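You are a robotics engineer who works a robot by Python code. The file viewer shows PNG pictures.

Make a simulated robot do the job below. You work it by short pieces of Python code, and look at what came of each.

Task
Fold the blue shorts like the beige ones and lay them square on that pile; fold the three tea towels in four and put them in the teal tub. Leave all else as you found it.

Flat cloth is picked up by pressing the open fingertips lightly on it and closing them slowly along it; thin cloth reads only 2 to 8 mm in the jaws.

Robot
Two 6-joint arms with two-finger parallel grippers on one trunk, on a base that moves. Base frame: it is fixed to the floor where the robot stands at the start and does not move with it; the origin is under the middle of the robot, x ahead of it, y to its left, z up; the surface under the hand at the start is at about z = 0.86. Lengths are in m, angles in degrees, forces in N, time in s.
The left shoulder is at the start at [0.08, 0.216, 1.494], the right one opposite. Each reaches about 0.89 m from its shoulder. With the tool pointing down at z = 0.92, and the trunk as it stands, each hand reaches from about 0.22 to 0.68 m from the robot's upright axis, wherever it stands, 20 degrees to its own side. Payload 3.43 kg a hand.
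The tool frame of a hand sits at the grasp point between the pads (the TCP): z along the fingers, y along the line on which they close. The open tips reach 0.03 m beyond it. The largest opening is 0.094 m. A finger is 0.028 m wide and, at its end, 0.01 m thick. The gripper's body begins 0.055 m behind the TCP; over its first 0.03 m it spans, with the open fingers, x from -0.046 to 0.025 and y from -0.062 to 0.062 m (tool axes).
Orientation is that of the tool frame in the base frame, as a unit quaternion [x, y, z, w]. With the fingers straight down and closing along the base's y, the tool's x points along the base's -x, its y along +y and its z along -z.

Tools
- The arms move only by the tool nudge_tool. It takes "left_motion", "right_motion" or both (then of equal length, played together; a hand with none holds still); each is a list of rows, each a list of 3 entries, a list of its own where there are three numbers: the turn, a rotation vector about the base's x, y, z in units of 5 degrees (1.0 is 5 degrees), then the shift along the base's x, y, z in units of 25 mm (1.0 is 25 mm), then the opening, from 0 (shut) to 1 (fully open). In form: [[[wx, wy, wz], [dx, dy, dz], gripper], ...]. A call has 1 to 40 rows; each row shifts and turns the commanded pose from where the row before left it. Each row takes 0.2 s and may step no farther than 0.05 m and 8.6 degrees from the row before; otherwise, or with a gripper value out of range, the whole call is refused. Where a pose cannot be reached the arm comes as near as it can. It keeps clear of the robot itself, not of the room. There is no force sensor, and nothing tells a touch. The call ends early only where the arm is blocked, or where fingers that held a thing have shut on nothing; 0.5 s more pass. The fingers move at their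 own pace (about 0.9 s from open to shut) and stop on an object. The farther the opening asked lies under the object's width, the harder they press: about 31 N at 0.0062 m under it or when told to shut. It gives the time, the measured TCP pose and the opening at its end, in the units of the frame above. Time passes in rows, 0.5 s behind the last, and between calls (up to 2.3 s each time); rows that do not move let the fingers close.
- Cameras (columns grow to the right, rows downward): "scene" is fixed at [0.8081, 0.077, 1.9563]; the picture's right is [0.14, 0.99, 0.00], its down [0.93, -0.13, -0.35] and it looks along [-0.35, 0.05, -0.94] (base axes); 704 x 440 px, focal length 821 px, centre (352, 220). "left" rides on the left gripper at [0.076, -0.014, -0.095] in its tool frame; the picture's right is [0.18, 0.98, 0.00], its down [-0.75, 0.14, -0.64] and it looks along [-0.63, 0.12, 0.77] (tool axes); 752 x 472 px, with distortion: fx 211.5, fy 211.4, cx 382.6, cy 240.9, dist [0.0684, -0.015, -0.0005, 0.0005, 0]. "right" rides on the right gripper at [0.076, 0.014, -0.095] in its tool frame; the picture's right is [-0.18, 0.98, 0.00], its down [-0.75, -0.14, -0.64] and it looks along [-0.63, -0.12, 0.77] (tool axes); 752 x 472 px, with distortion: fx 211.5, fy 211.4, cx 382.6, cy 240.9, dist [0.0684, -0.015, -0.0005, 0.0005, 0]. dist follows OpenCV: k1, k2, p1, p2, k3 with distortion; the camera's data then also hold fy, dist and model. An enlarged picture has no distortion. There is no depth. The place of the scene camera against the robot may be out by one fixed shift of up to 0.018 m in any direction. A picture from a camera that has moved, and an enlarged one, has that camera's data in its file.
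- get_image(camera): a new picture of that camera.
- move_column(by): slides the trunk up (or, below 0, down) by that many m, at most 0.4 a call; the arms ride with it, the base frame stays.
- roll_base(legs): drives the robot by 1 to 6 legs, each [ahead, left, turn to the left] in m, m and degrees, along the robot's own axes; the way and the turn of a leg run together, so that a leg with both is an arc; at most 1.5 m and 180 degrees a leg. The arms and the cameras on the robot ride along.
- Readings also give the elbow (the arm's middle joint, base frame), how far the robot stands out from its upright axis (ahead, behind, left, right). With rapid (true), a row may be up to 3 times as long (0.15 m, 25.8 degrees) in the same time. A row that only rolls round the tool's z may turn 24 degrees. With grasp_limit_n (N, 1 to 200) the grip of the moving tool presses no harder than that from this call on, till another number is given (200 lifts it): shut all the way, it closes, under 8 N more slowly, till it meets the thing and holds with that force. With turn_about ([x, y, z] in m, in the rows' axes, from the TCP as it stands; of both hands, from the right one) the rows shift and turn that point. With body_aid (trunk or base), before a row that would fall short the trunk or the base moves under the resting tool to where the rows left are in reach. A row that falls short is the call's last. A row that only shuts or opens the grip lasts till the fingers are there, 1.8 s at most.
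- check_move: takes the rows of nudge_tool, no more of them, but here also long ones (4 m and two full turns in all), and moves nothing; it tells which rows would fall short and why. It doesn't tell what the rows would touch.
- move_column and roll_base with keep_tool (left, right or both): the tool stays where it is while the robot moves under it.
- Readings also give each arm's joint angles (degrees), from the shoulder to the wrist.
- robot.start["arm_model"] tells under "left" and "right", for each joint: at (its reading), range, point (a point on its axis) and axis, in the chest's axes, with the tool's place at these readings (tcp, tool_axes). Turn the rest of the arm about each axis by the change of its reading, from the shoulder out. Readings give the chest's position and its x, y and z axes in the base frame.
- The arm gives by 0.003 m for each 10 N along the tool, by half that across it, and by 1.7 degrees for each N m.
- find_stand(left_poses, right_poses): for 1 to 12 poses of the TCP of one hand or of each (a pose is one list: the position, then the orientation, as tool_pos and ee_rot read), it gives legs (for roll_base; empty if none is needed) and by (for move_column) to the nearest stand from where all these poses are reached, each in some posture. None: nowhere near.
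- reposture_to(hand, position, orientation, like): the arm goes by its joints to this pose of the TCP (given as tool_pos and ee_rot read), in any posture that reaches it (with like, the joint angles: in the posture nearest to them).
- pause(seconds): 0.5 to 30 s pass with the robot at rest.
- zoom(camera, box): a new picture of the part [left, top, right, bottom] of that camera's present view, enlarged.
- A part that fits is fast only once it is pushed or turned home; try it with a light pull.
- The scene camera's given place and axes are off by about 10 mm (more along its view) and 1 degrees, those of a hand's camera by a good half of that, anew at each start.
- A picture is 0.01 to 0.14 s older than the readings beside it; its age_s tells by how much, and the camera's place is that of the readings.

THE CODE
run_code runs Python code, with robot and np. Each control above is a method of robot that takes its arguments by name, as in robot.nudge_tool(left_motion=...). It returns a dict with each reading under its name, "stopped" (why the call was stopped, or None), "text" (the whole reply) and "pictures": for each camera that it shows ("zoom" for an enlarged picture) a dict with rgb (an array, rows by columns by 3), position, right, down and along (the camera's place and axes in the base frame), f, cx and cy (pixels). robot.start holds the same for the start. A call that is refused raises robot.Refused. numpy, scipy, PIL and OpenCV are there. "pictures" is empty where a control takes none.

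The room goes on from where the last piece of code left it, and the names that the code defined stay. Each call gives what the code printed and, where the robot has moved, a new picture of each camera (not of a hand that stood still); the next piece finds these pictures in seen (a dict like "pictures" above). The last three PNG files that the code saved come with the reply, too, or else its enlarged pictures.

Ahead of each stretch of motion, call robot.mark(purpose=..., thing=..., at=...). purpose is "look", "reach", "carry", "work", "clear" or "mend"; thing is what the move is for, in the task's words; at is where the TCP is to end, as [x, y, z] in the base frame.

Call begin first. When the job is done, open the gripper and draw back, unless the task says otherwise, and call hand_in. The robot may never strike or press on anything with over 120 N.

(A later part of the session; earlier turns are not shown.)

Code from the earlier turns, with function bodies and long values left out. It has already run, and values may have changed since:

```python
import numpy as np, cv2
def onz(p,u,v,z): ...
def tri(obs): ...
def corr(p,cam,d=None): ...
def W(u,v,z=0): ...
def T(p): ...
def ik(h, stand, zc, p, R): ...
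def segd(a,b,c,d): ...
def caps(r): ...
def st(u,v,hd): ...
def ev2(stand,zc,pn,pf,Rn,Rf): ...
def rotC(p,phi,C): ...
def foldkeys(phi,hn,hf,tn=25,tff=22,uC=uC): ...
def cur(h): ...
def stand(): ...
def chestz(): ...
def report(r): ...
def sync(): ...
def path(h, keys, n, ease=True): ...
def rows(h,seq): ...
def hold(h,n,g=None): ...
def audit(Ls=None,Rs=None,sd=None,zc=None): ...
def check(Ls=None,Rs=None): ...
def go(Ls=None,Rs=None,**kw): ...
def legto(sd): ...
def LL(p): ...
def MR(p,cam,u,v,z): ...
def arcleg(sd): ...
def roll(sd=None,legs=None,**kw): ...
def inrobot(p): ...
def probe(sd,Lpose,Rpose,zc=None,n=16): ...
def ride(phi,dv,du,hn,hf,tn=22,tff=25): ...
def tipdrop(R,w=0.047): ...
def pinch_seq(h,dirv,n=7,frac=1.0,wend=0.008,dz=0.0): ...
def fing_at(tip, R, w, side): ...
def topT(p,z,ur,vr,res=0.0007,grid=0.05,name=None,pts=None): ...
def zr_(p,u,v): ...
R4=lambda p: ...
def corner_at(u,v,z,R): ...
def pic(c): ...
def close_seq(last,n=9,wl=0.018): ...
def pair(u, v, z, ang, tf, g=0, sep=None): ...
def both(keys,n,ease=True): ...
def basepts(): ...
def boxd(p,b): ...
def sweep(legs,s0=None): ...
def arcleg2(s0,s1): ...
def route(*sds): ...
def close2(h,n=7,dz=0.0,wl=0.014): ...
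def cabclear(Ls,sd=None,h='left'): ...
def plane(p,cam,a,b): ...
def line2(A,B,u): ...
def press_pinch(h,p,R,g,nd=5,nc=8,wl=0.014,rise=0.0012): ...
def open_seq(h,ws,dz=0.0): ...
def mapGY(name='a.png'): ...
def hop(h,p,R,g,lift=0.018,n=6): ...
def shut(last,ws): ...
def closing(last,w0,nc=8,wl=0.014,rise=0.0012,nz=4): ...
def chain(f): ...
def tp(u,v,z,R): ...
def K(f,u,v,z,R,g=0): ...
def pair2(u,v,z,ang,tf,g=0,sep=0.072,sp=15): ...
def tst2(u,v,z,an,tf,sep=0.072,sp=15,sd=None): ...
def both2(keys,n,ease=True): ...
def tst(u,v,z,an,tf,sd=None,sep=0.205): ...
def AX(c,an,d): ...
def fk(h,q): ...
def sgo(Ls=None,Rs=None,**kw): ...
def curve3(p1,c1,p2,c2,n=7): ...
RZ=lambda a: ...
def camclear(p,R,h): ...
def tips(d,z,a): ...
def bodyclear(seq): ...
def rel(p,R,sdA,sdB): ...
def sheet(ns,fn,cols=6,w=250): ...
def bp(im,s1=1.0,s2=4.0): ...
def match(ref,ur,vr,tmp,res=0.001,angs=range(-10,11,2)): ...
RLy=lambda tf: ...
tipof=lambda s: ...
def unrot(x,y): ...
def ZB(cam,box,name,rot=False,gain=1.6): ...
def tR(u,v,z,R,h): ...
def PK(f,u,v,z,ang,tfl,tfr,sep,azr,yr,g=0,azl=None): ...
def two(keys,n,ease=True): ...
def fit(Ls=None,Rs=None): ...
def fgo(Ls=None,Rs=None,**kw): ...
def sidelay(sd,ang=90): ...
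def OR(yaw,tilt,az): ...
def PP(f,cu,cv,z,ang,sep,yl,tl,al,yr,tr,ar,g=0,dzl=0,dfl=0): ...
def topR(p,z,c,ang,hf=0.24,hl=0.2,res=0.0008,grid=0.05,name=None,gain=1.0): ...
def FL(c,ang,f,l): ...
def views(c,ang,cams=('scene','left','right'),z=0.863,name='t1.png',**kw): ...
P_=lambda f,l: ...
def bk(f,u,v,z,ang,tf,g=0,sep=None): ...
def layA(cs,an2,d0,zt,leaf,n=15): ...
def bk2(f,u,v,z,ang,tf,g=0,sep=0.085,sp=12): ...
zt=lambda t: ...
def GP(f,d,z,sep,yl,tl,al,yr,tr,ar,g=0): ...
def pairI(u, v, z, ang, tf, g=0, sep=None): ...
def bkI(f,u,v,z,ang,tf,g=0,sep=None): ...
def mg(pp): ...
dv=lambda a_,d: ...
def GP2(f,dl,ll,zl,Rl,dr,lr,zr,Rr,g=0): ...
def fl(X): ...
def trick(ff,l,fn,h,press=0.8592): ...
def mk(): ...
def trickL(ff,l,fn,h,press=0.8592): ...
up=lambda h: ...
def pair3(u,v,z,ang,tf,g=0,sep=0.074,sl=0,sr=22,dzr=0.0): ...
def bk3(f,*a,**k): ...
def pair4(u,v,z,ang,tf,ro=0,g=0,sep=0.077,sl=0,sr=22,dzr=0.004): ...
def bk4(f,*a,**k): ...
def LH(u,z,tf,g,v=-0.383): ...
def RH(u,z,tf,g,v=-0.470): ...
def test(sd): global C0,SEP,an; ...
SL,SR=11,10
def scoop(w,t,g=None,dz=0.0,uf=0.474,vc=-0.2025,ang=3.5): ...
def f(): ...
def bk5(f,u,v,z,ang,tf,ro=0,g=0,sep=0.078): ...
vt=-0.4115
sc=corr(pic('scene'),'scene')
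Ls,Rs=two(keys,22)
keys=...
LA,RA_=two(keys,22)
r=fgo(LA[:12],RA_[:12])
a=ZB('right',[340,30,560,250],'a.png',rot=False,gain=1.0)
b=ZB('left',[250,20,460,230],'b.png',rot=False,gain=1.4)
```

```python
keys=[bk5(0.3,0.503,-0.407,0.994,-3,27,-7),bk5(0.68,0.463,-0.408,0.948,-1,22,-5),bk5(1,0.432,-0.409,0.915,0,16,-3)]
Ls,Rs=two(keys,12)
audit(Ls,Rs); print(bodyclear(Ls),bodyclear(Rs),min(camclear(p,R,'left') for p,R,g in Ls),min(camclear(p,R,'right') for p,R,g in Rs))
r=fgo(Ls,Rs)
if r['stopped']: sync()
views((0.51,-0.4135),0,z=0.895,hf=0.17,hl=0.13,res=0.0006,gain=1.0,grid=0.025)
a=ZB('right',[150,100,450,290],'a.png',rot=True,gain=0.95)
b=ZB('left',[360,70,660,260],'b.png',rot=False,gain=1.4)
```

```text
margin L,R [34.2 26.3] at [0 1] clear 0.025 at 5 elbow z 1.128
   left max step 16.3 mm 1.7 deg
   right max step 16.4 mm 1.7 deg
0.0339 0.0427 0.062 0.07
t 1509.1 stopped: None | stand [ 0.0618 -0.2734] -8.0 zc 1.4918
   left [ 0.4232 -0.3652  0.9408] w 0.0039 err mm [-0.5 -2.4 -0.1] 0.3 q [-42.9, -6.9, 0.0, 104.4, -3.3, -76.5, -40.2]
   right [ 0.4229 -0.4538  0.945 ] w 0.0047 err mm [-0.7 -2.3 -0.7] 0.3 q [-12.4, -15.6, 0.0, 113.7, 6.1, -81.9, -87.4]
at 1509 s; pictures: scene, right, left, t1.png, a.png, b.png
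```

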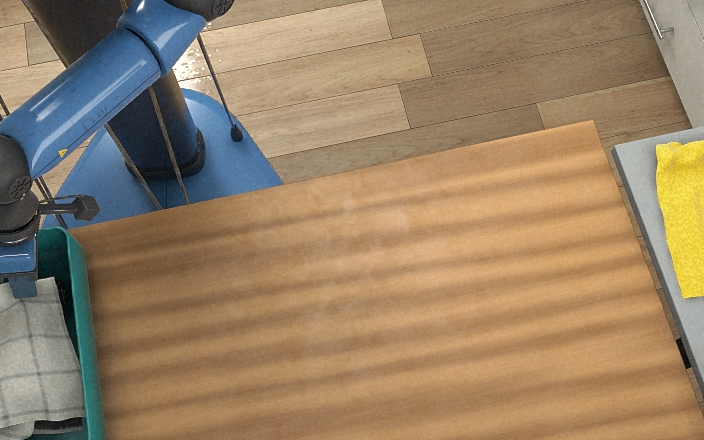

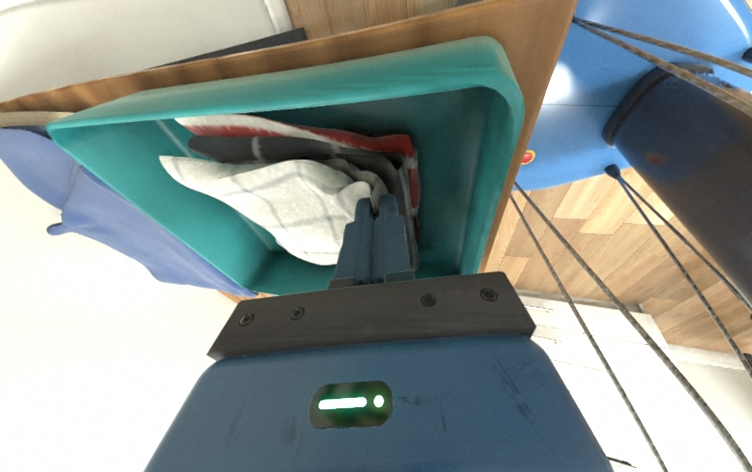

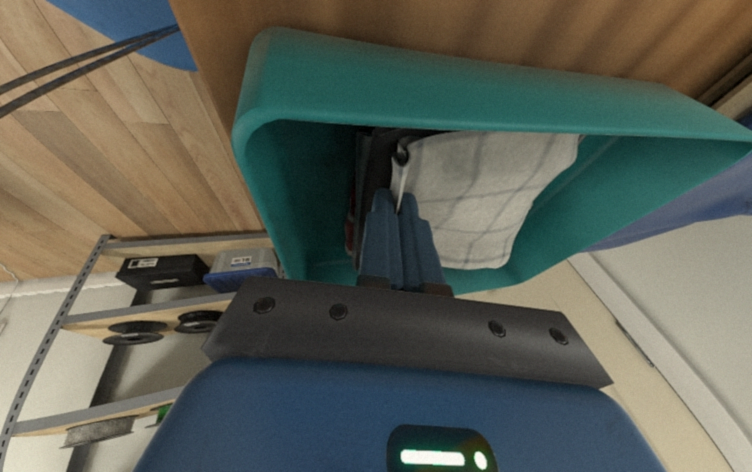

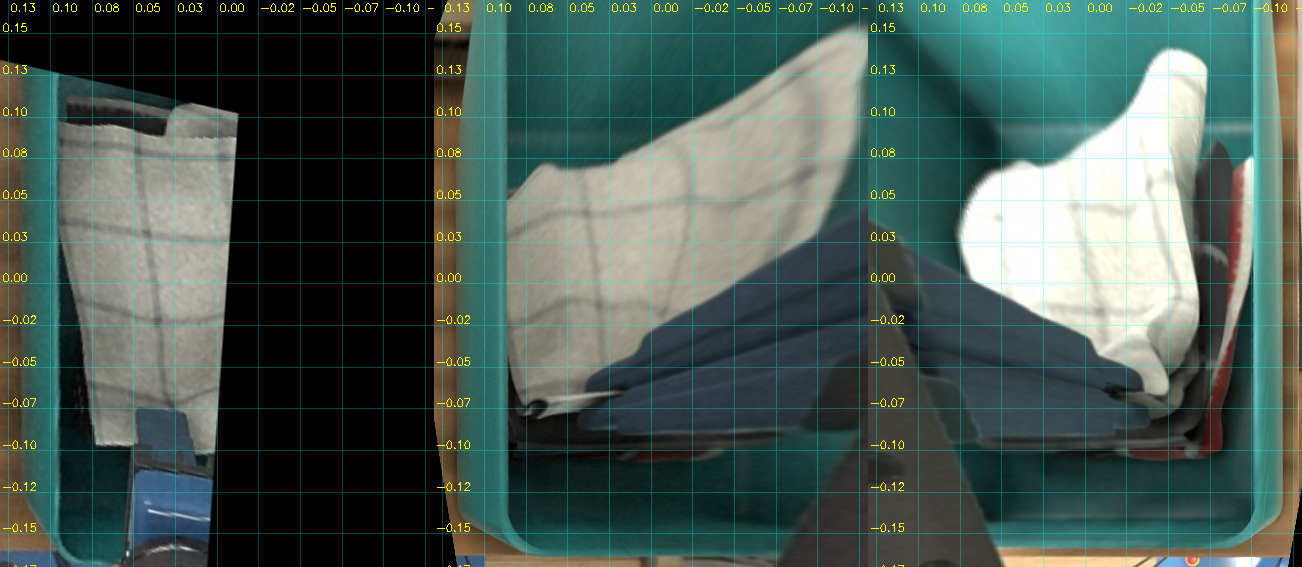

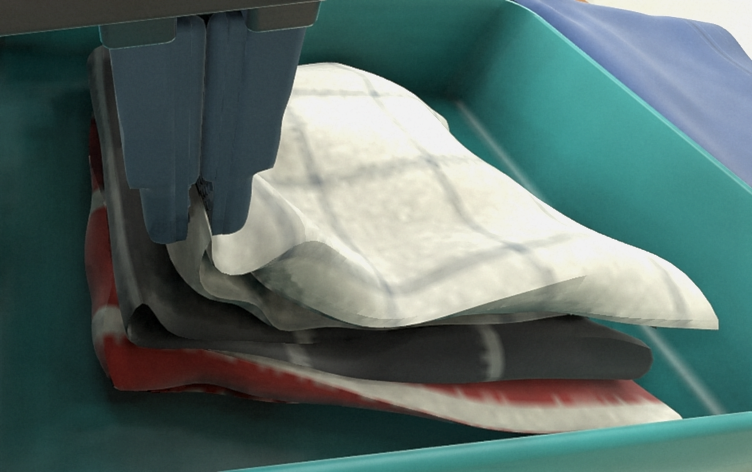

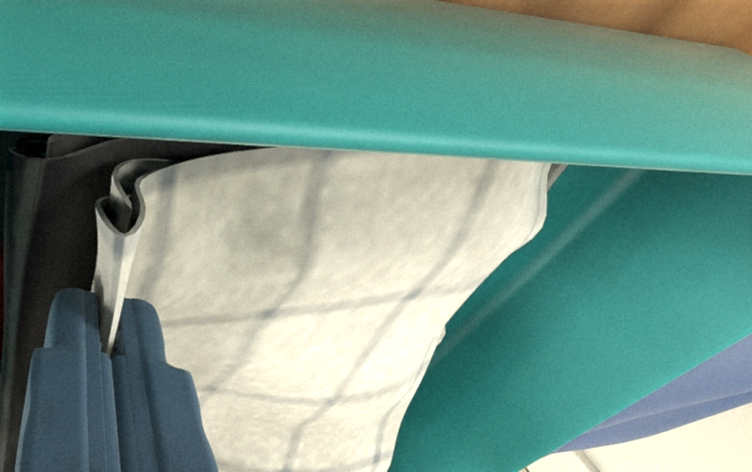

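```python
ps=ZB('scene',[0,378,100,440],'c.png',False,1.25)
ps2=ZB('scene',[0,270,130,400],'a.png',False,1.25)
```

```text
at 1509 s; pictures: c.png, a.png
```

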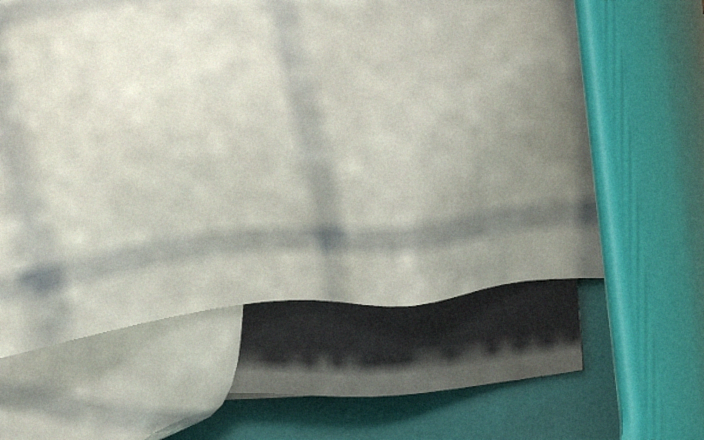

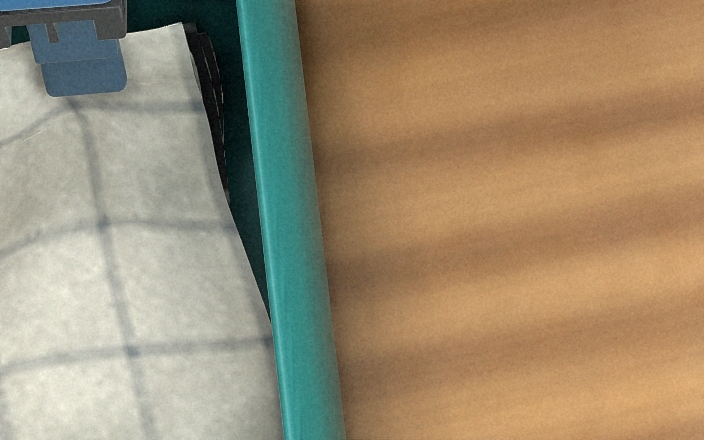

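```python
for sep,sl,sr in((0.078,11,10),(0.082,2,10),(0.082,0,12),(0.084,2,10),(0.082,4,12),(0.084,0,10)):
    out=[]
    for (u_,z_,tf_) in((0.595,1.13,33),(0.53,1.02,30),(0.432,0.915,16)):
        l,r_=pair4(u_,-0.41,z_,0,tf_,0,0,sep,sl,sr,0); a_=ik('left',stand(),chestz(),*l[:2]); b_=ik('right',stand(),chestz(),*r_[:2])
        cs_=sorted([(round(float(segd(x[0],x[1],y[0],y[1])-x[2]-y[2]),3),i,j) for i,x in enumerate(caps(a_)) for j,y in enumerate(caps(b_))])[:2]
        out.append((round(float(min(a_['m'],b_['m']))),cs_))
    print(sep,sl,sr,out)
```

```text
0.078 11 10 [(17, [(0.025, 2, 2), (0.025, 5, 5)]), (27, [(0.025, 2, 2), (0.025, 5, 5)]), (34, [(0.025, 2, 2), (0.025, 5, 5)])]
0.082 2 10 [(13, [(0.009, 2, 2), (0.018, 2, 3)]), (24, [(0.009, 2, 2), (0.018, 2, 3)]), (27, [(0.009, 2, 2), (0.018, 2, 3)])]
0.082 0 12 [(12, [(0.009, 2, 2), (0.017, 2, 3)]), (23, [(0.009, 2, 2), (0.017, 2, 3)]), (25, [(0.009, 2, 2), (0.017, 2, 3)])]
0.084 2 10 [(13, [(0.011, 2, 2), (0.02, 2, 3)]), (24, [(0.011, 2, 2), (0.02, 2, 3)]), (27, [(0.011, 2, 2), (0.02, 2, 3)])]
0.082 4 12 [(14, [(0.018, 2, 2), (0.026, 2, 3)]), (26, [(0.018, 2, 2), (0.026, 2, 3)]), (29, [(0.018, 2, 2), (0.026, 2, 3)])]
0.084 0 10 [(12, [(0.007, 2, 2), (0.015, 2, 3)]), (23, [(0.007, 2, 2), (0.015, 2, 3)]), (25, [(0.007, 2, 2), (0.015, 2, 3)])]
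at 1509 s; pictures: none, as the robot has not moved
```

```python
def bk6(f,u,v,z,ang,tf,ro=0,g=0,sep=0.083,sl=2,sr=11): return bk4(f,u,v,z,ang,tf,ro,g,sep=sep,sl=sl,sr=sr,dzr=0.0)
Ls,Rs=two([bk6(0.3,0.48,-0.412,0.975,0,24,-2,sep=0.08,sl=8,sr=10),bk6(0.68,0.55,-0.415,1.06,0,31,-1,sep=0.082,sl=4),bk6(1,0.58,-0.415,1.135,0,33,0)],14)
audit(Ls,Rs)
robot.mark(purpose='mend',thing='white checked tea towel: lift it to shake out a bunched leaf',at=LL(Ls[-1][0]))
r=fgo(Ls,Rs)
if r['stopped']: sync()
a=ZB('right',[330,40,560,280],'a.png',rot=False,gain=0.95)
b=ZB('left',[220,10,460,250],'b.png',rot=False,gain=1.4)
ps=ZB('scene',[0,350,130,440],'c.png',False,1.2)
```

```text
margin L,R [11.6 15. ] at [13 13] clear 0.012 at 13 elbow z 1.128
   left max step 26.2 mm 2.2 deg
   right max step 26.0 mm 2.0 deg
t 1512.3 stopped: None | stand [ 0.0618 -0.2734] -8.0 zc 1.4918
   left [ 0.5635 -0.3748  1.16  ] w 0.0039 err mm [ 0.1 -2.3 -0.1] 0.2 q [-38.4, 16.9, 0.0, 113.2, -22.5, -103.7, -54.8]
   right [ 0.5633 -0.4641  1.1595] w 0.0047 err mm [-0.5 -1.9 -0.2] 0.1 q [-7.4, 7.8, 0.0, 125.4, 11.6, -100.2, -88.4]
at 1513 s; pictures: scene, right, left, a.png, b.png, c.png
```

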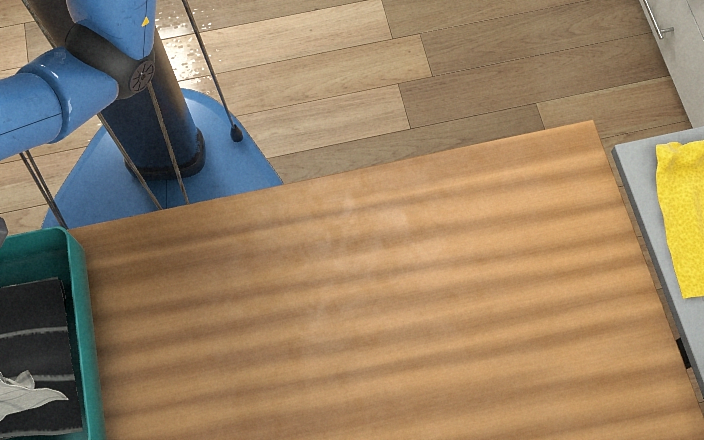

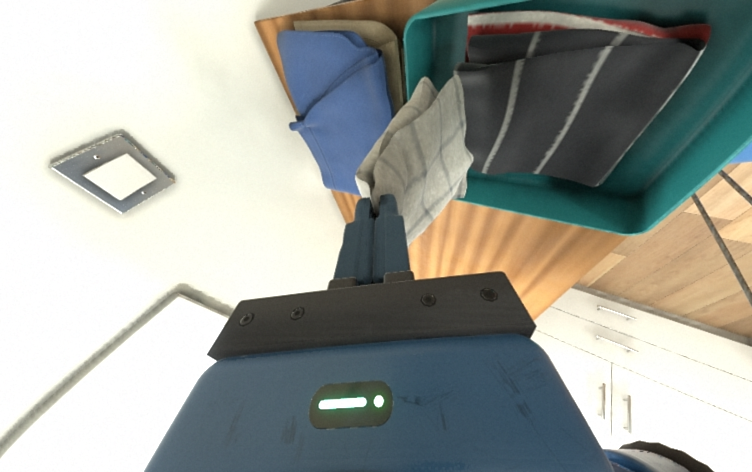

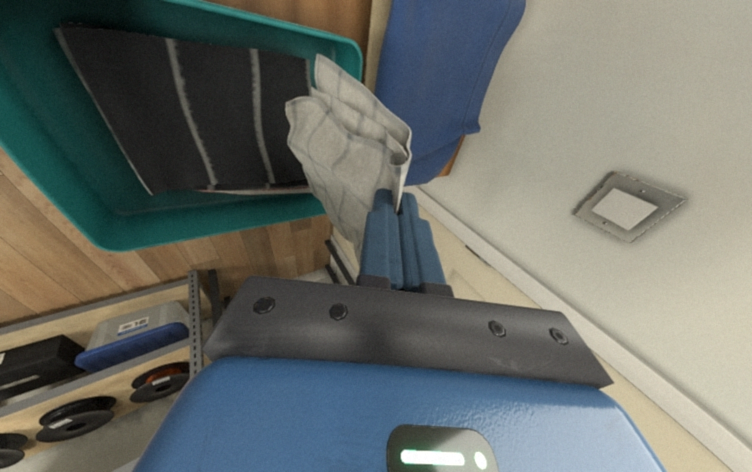

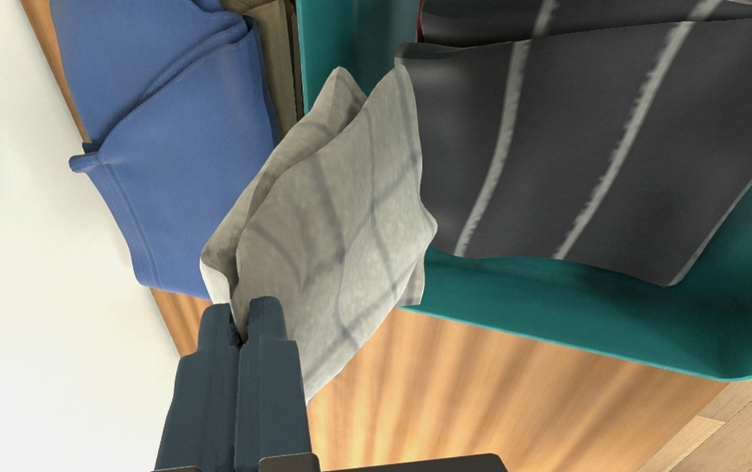

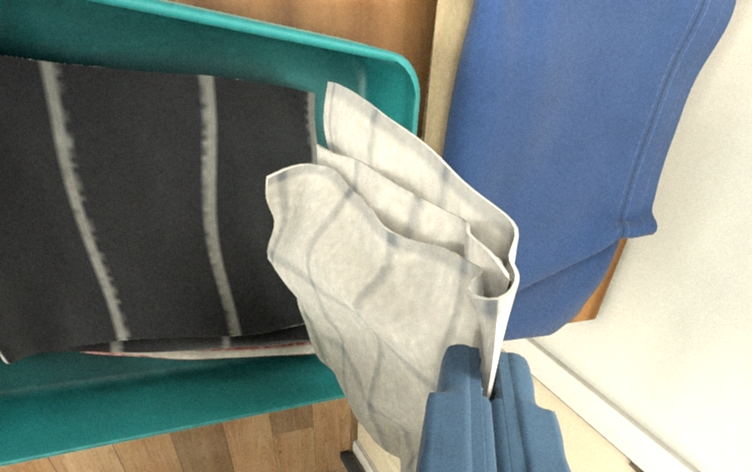

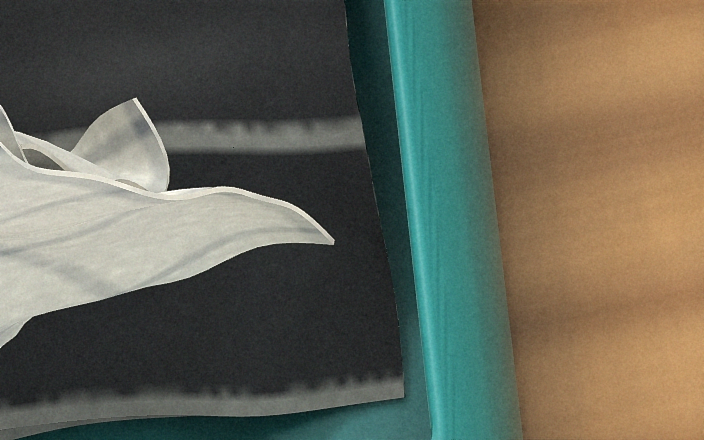

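```python
for nm,obs in [('far outer',[(b,330,83),(ps,335,243)]),('near outer',[(b,266,177),(ps,137,98)]),('near outer (r)',[(b,266,177),(a,421,304)]),('near bend',[(b,268,258),(a,437,232)]),('near fold corner',[(b,325,365),(a,398,65)]),('near fold corner2',[(b,310,335),(a,398,65)])]:
    X,e=tri(obs); print(nm,np.round(T(X),3),np.round(e,4))
for z in(0.935,0.945,0.955): print(z,np.round(T(onz(a,398,65,z)),3),np.round(T(onz(a,340,67,z)),3),np.round(T(onz(b,317,146,z+0.01)),3))
b2=ZB('left',[275,45,385,155],'b.png',rot=False,gain=1.35)
a2=ZB('right',[395,65,495,215],'a.png',rot=False,gain=1.0)
```

```text
far outer [ 0.596 -0.318  0.959] [0.0002 0.0002]
near outer [ 0.556 -0.354  0.982] [0.0002 0.0002]
near outer (r) [ 0.556 -0.355  0.98 ] [0.0006 0.0006]
near bend [ 0.557 -0.398  0.962] [0.0005 0.0005]
near fold corner [ 0.593 -0.483  0.947] [0.0004 0.0004]
near fold corner2 [ 0.598 -0.474  0.918] [0.0055 0.0055]
0.935 [ 0.598 -0.479  0.935] [ 0.633 -0.479  0.935] [ 0.593 -0.347  0.945]
0.945 [ 0.594 -0.482  0.945] [ 0.628 -0.482  0.945] [ 0.59  -0.345  0.955]
0.955 [ 0.591 -0.485  0.955] [ 0.623 -0.485  0.955] [ 0.586 -0.343  0.965]
at 1513 s; pictures: b.png, a.png
```

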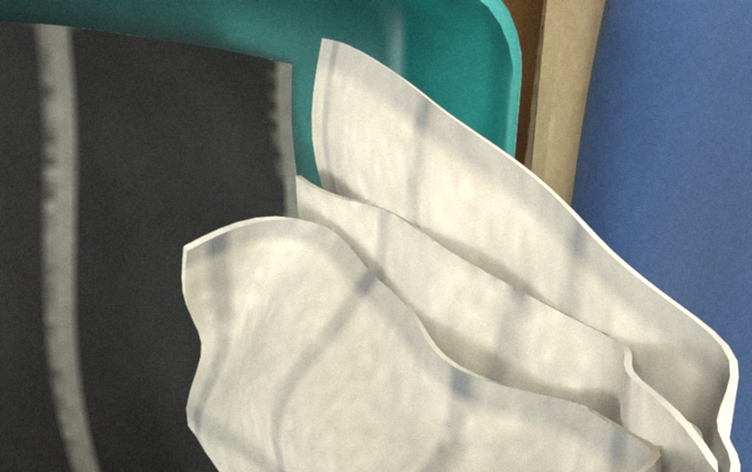

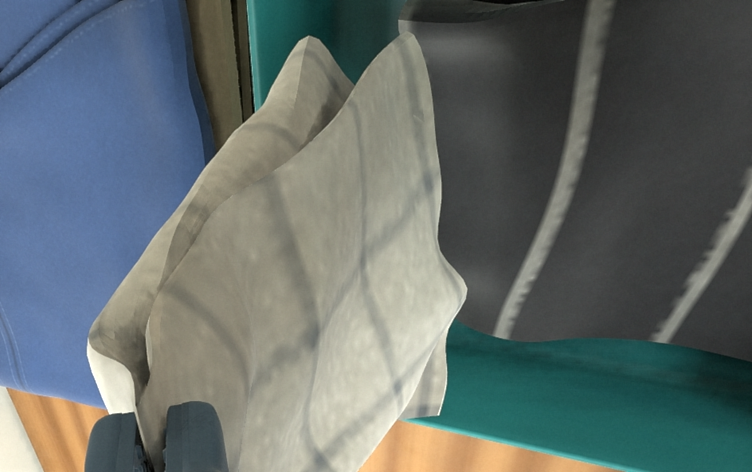

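```python
vt=-0.417; ro=-4
keys=[bk6(0.14,0.596,vt,1.113,-5,32,ro),bk6(0.28,0.621,vt,1.098,-8,31,ro),bk6(0.5,0.62,vt,1.05,-8,30,ro),bk6(0.75,0.578,vt,1.036,-7,30,ro),bk6(1,0.542,vt,1.008,-5,29,ro)]
Ls,Rs=two(keys,17,ease=False)
audit(Ls,Rs)
robot.mark(purpose='carry',thing='white checked tea towel: into the teal tub',at=LL(pair4(0.432,vt,0.915,0,16,ro,0,0.083,2,11,0)[0][0]))
r=fgo(Ls,Rs)
if r['stopped']: sync()
a=ZB('right',[320,30,540,250],'a.png',rot=False,gain=1.0)
b=ZB('left',[270,30,480,240],'b.png',rot=False,gain=1.4)
ps=ZB('scene',[0,340,130,440],'c.png',False,1.2)
```

```text
margin L,R [15.3 16. ] at [0 0] clear 0.012 at 0 elbow z 1.128
   left max step 15.7 mm 3.4 deg
   right max step 15.6 mm 3.4 deg
t 1517.4 stopped: None | stand [ 0.0618 -0.2734] -8.0 zc 1.4918
   left [ 0.5298 -0.3733  1.0311] w 0.0039 err mm [-1.4 -1.8 -0.1] 0.4 q [-38.3, 4.8, 0.0, 105.5, -14.9, -84.3, -50.2]
   right [ 0.5225 -0.4621  1.0365] w 0.0047 err mm [-1.2 -1.3 -0.5] 0.4 q [-11.5, -5.1, 0.0, 117.5, 3.5, -82.9, -84.7]
at 1517 s; pictures: scene, right, left, a.png, b.png, c.png
```

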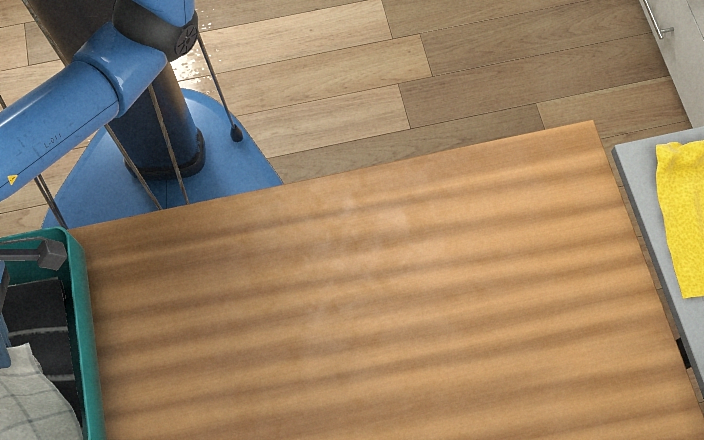

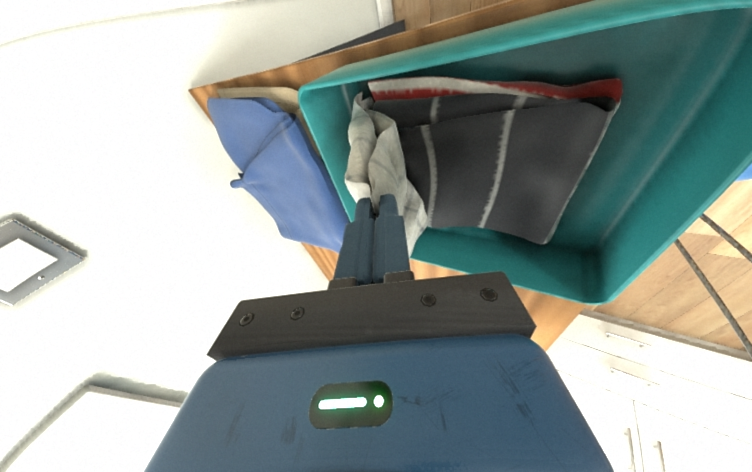

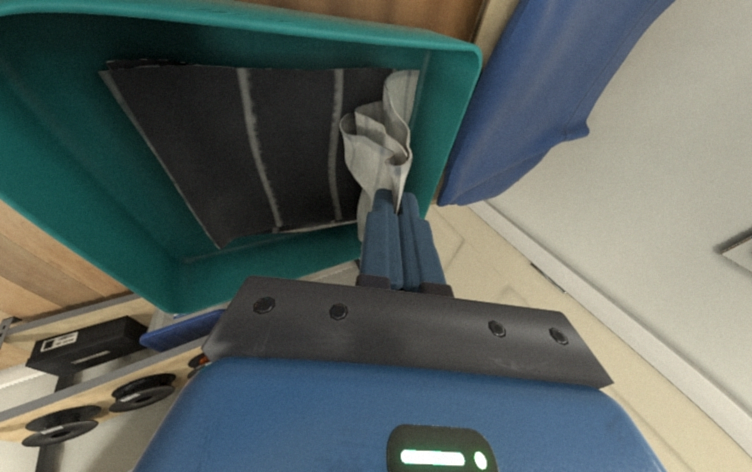

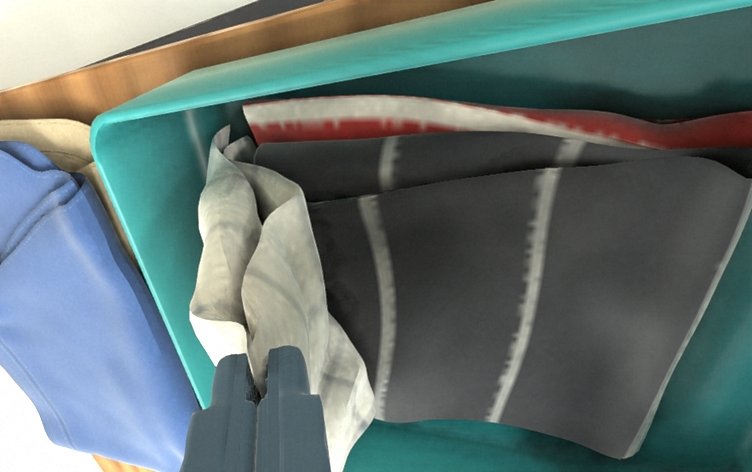

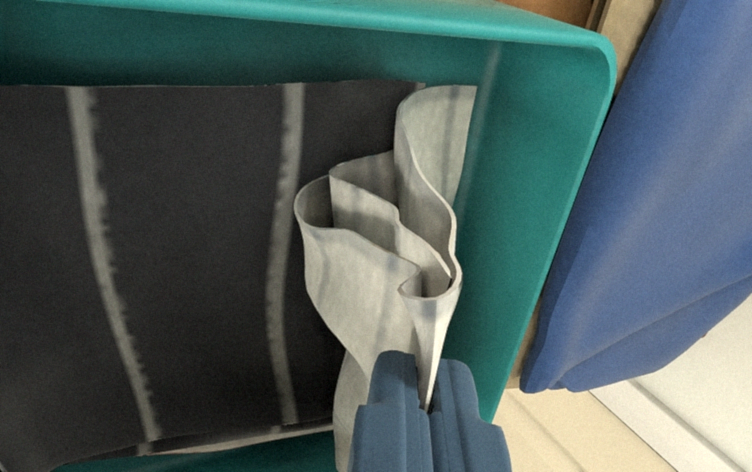

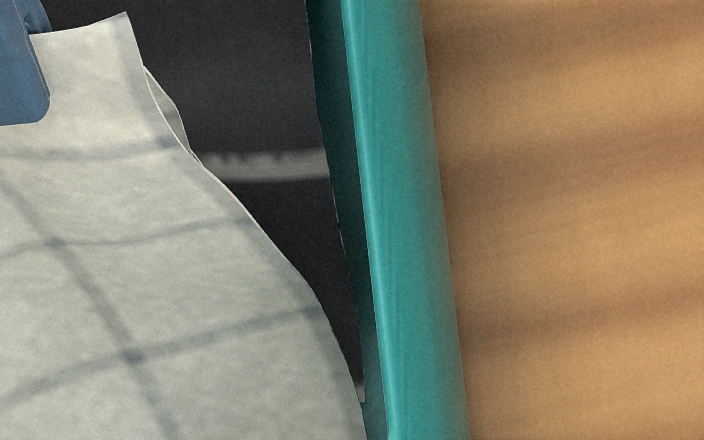

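```python
keys=[bk6(0.33,0.503,vt,0.976,-3,26,ro),bk6(0.7,0.462,vt,0.94,-2,21,ro),bk6(1,0.43,vt,0.915,-1,16,ro)]
Ls,Rs=two(keys,12)
audit(Ls,Rs); print(bodyclear(Ls),bodyclear(Rs),min(camclear(p,R,'left') for p,R,g in Ls),min(camclear(p,R,'right') for p,R,g in Rs))
r=fgo(Ls,Rs)
if r['stopped']: sync()
ps=ZB('scene',[0,270,200,440],'c.png',False,1.25)
a=ZB('right',[130,100,450,290],'a.png',rot=True,gain=0.95)
b=ZB('left',[360,70,660,260],'b.png',rot=False,gain=1.4)
```

```text
margin L,R [30.9 29.4] at [0 2] clear 0.012 at 1 elbow z 1.128
   left max step 15.0 mm 1.5 deg
   right max step 14.7 mm 1.5 deg
0.0386 0.0442 0.066 0.074
t 1520.4 stopped: None | stand [ 0.0618 -0.2734] -8.0 zc 1.4918
   left [ 0.4214 -0.3745  0.9407] w 0.0039 err mm [-0.9 -2.2 -0.1] 0.5 q [-47.4, -2.5, 0.0, 100.6, -10.0, -84.0, -35.4]
   right [ 0.4203 -0.4633  0.946 ] w 0.0047 err mm [-0.7 -1.4 -0.5] 0.2 q [-10.7, -16.3, 0.0, 114.4, 6.3, -81.6, -88.6]
at 1521 s; pictures: scene, right, left, c.png, a.png, b.png
```

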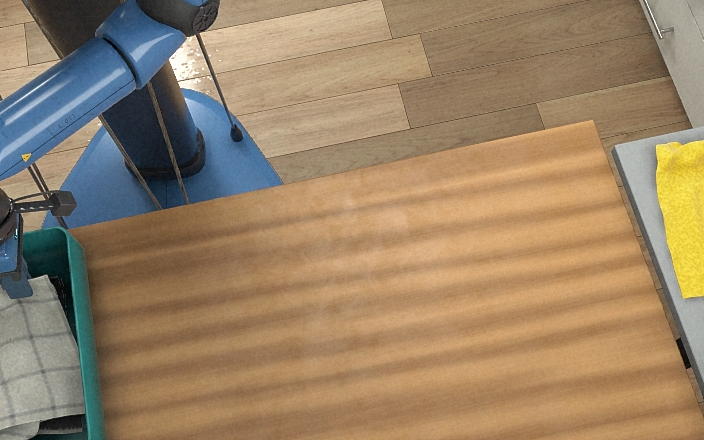

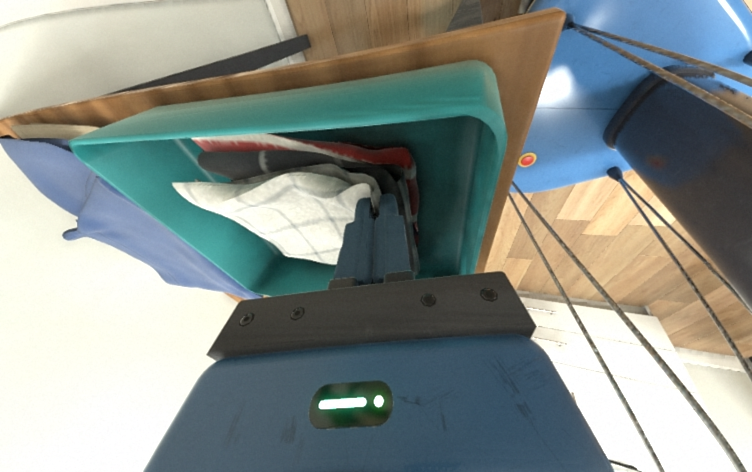

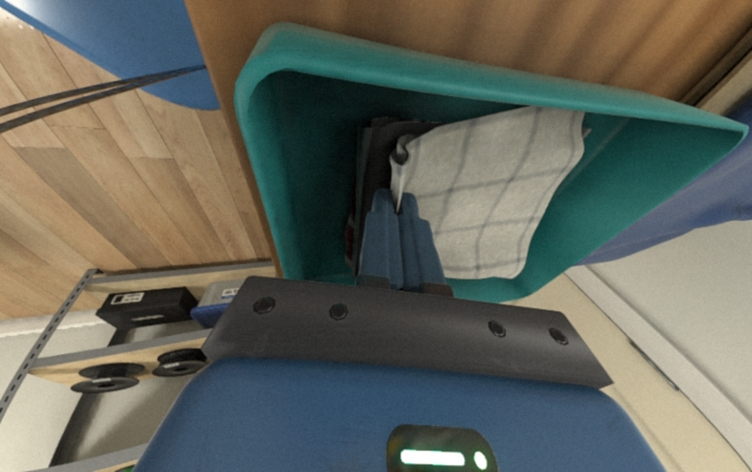

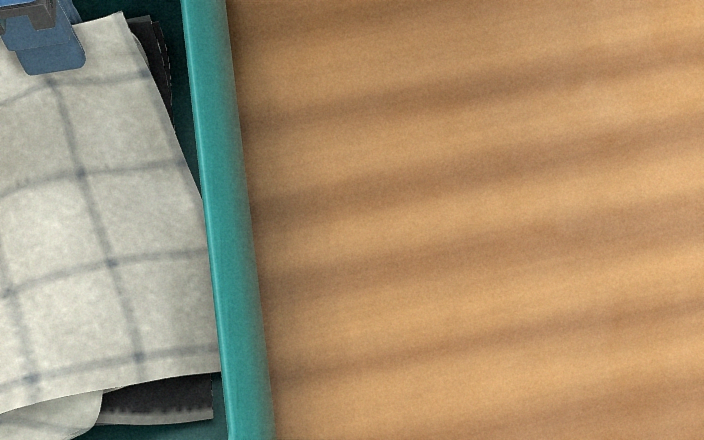

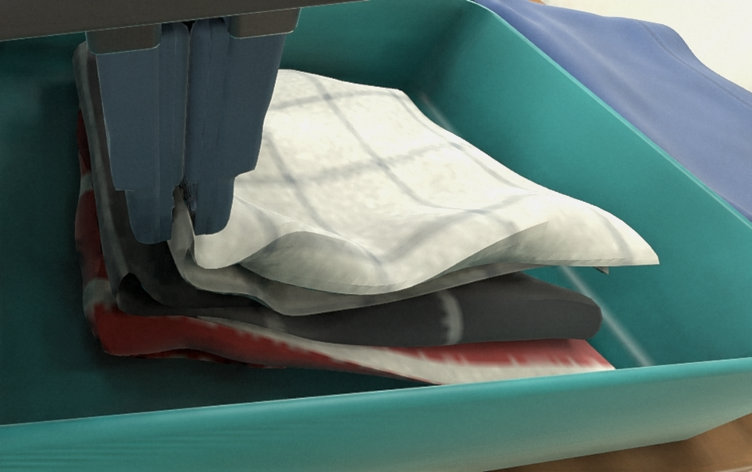

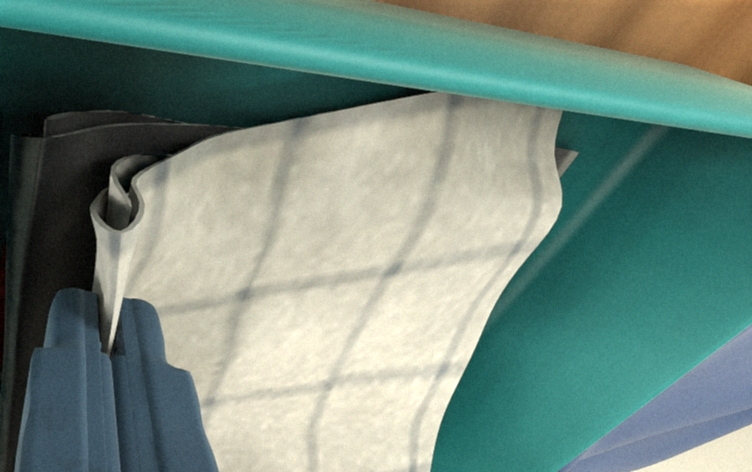

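```python
ps=ZB('scene',[0,400,64,440],'c.png',False,1.3)
b=ZB('left',[500,90,620,290],'b.png',rot=False,gain=1.5)
a=ZB('right',[160,150,320,270],'a.png',rot=True,gain=1.0)
```

```text
at 1521 s; pictures: c.png, b.png, a.png
```

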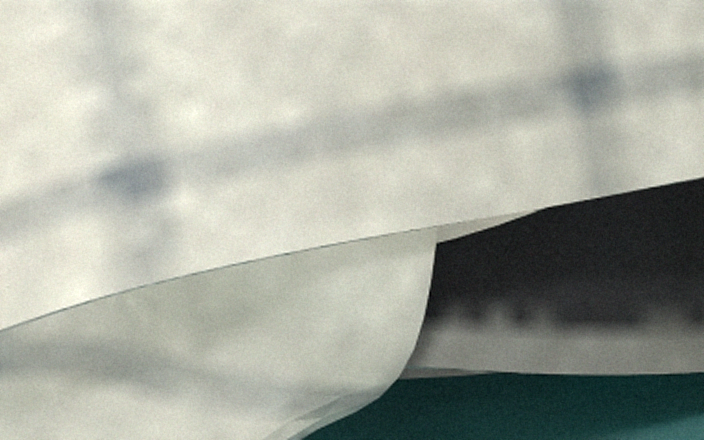

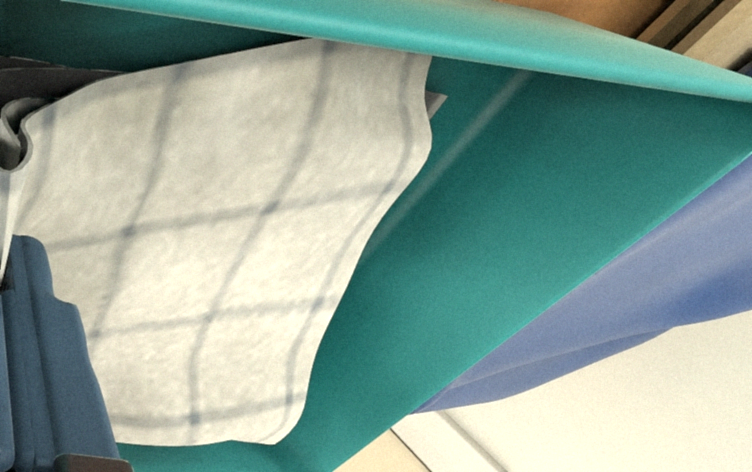

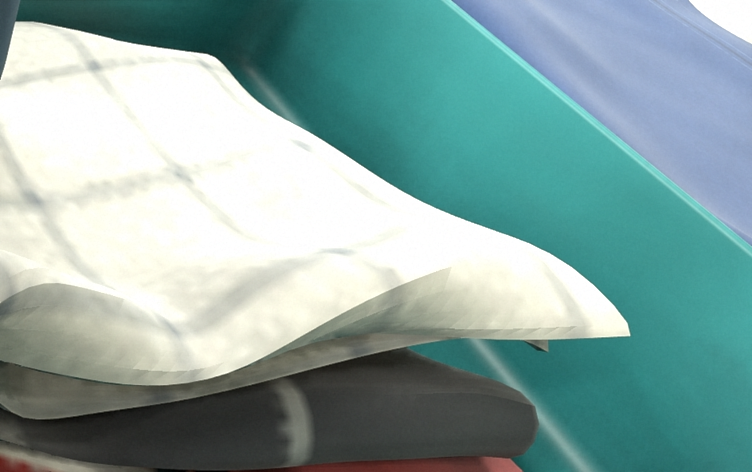

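```python
Ls,Rs=two([bk6(0.28,0.48,vt,0.975,0,24,-3),bk6(0.62,0.55,vt,1.065,-2,31,-2),bk6(1,0.59,-0.40,1.17,-6,39,0)],16)
audit(Ls,Rs)
robot.mark(purpose='mend',thing='white checked tea towel: out of the tub to refold it',at=LL(Ls[-1][0]))
r=fgo(Ls,Rs)
if r['stopped']: sync()
else:
    legs=route(st(0.11,0.0,0)); print(sweep(legs)); assert min(sweep(legs).values())>0.04
    robot.mark(purpose='mend',thing='white checked tea towel: to the free table',at=LL(W(0.635,-0.01,1.19)))
    r=roll(legs=legs)
a=ZB('right',[320,20,600,290],'a.png',rot=False,gain=0.95)
b=ZB('left',[190,0,450,290],'b.png',rot=False,gain=1.4)
ps=ZB('scene',[215,325,405,440],'c.png',False,1.05)
```

```text
margin L,R [14.3 17. ] at [15 15] clear 0.012 at 12 elbow z 1.128
   left max step 27.0 mm 1.8 deg
   right max step 26.3 mm 1.8 deg
t 1524.3 stopped: None | stand [ 0.0618 -0.2734] -8.0 zc 1.4918
   left [ 0.5753 -0.3574  1.1931] w 0.0039 err mm [-0.2 -1.8 -0.2] 0.4 q [-35.8, 15.7, 0.0, 119.6, -21.7, -100.9, -63.7]
   right [ 0.5662 -0.4464  1.1926] w 0.0047 err mm [-0.3 -1.4 -0.3] 0.3 q [-12.7, 7.9, 0.0, 130.1, 4.5, -97.9, -81.0]
{'legR': 0.079, 'legL': 0.07, 'cab': 0.735}
legs [[0.029, 0.276, 8.0]]
t 1527.2 stopped: None | stand [ 0.1081 -0.0012] -0.4 zc 1.4918
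   left [ 0.6307 -0.0102  1.1927] w 0.0039 err mm [0. 0. 0.] 0.0 q [-35.7, 15.6, 0.0, 119.6, -21.4, -100.8, -63.6]
   right [ 0.6338 -0.0999  1.1922] w 0.0047 err mm [0. 0. 0.] 0.0 q [-12.6, 7.8, 0.0, 130.1, 4.6, -97.8, -81.0]
at 1529 s; pictures: scene, right, left, a.png, b.png, c.png
```

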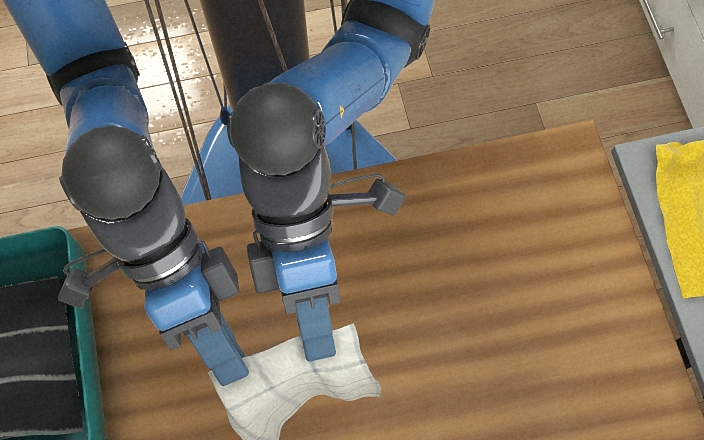

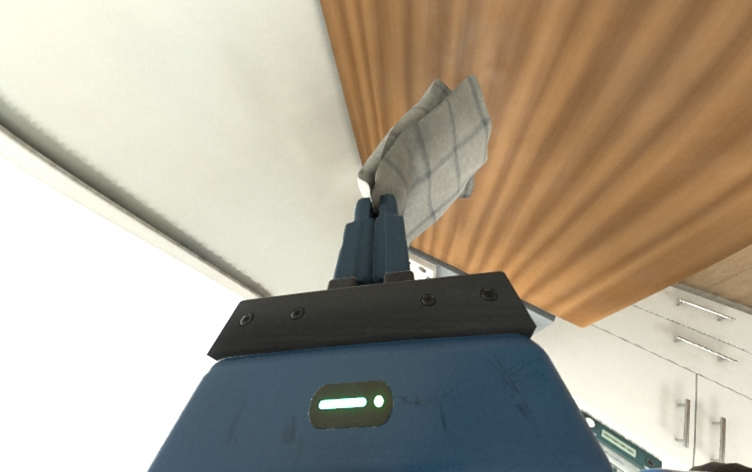

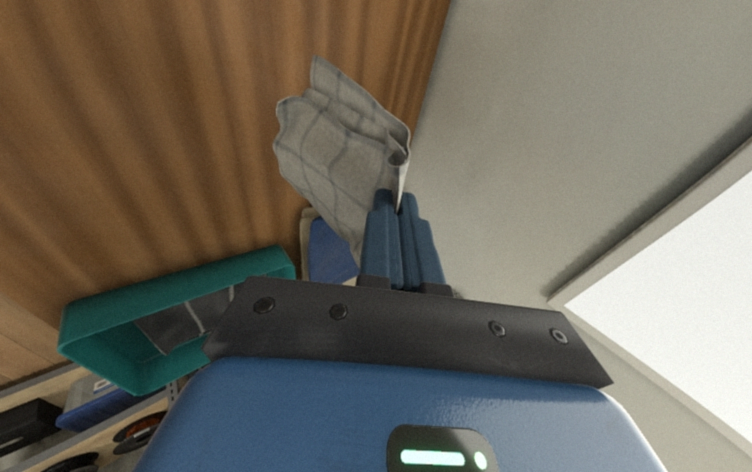

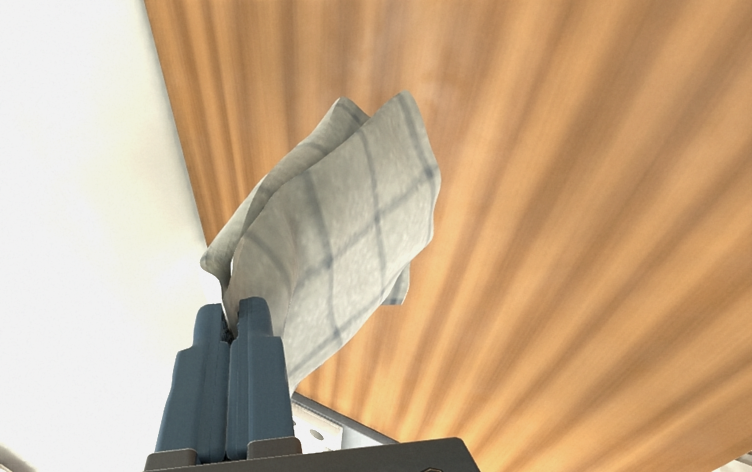

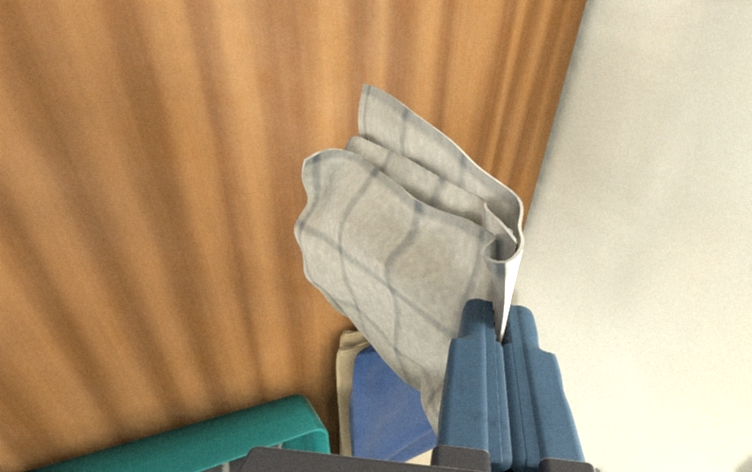

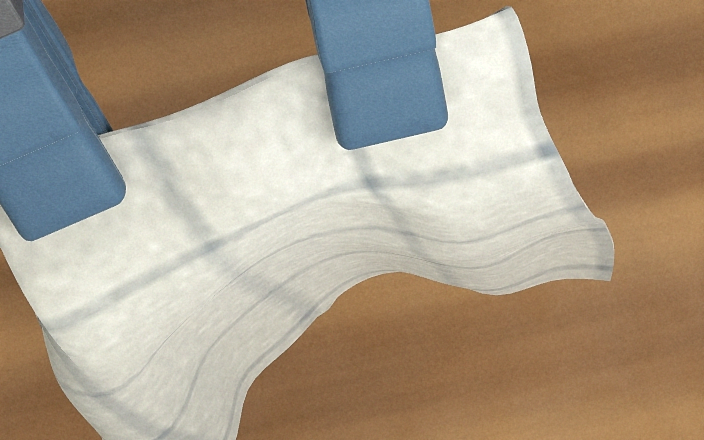

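```python
vg=-0.02; ro=-10
keys=[bk6(0.24,0.70,vg-0.005,1.10,0,36,ro),bk6(0.38,0.705,vg,1.036,0,34,ro),bk6(0.57,0.622,vg,1.012,0,33,ro),bk6(0.78,0.55,vg,0.953,0,29,ro),bk6(1,0.472,vg,0.886,0,22,ro)]
Ls,Rs=two(keys,27)
audit(Ls,Rs)
robot.mark(purpose='mend',thing='white checked tea towel: lay it down to refold it',at=LL(Ls[-1][0]))
r=fgo(Ls,Rs)
if r['stopped']: sync()
views((0.57,vg+0.01),0,z=0.868,hf=0.15,hl=0.15,res=0.0006,gain=1.0,grid=0.025)
b=ZB('left',[360,90,640,270],'b.png',rot=False,gain=1.35)
```

```text
margin L,R [15.9 17.6] at [0 0] clear 0.012 at 4 elbow z 1.128
   left max step 27.0 mm 1.7 deg
   right max step 27.0 mm 1.8 deg
t 1534.7 stopped: None | stand [ 0.1081 -0.0015] -0.4 zc 1.4918
   left [0.46   0.0244 0.9065] w 0.0039 err mm [-0.6 -2.4  0.5] 0.1 q [-37.8, -17.4, 0.0, 106.4, -4.9, -64.4, -49.3]
   right [ 0.46   -0.0645  0.9209] w 0.0047 err mm [-0.7 -2.8 -0.2] 0.1 q [-37.1, -17.7, 0.0, 110.1, -11.9, -74.1, -55.5]
at 1535 s; pictures: scene, right, left, t1.png, b.png
```

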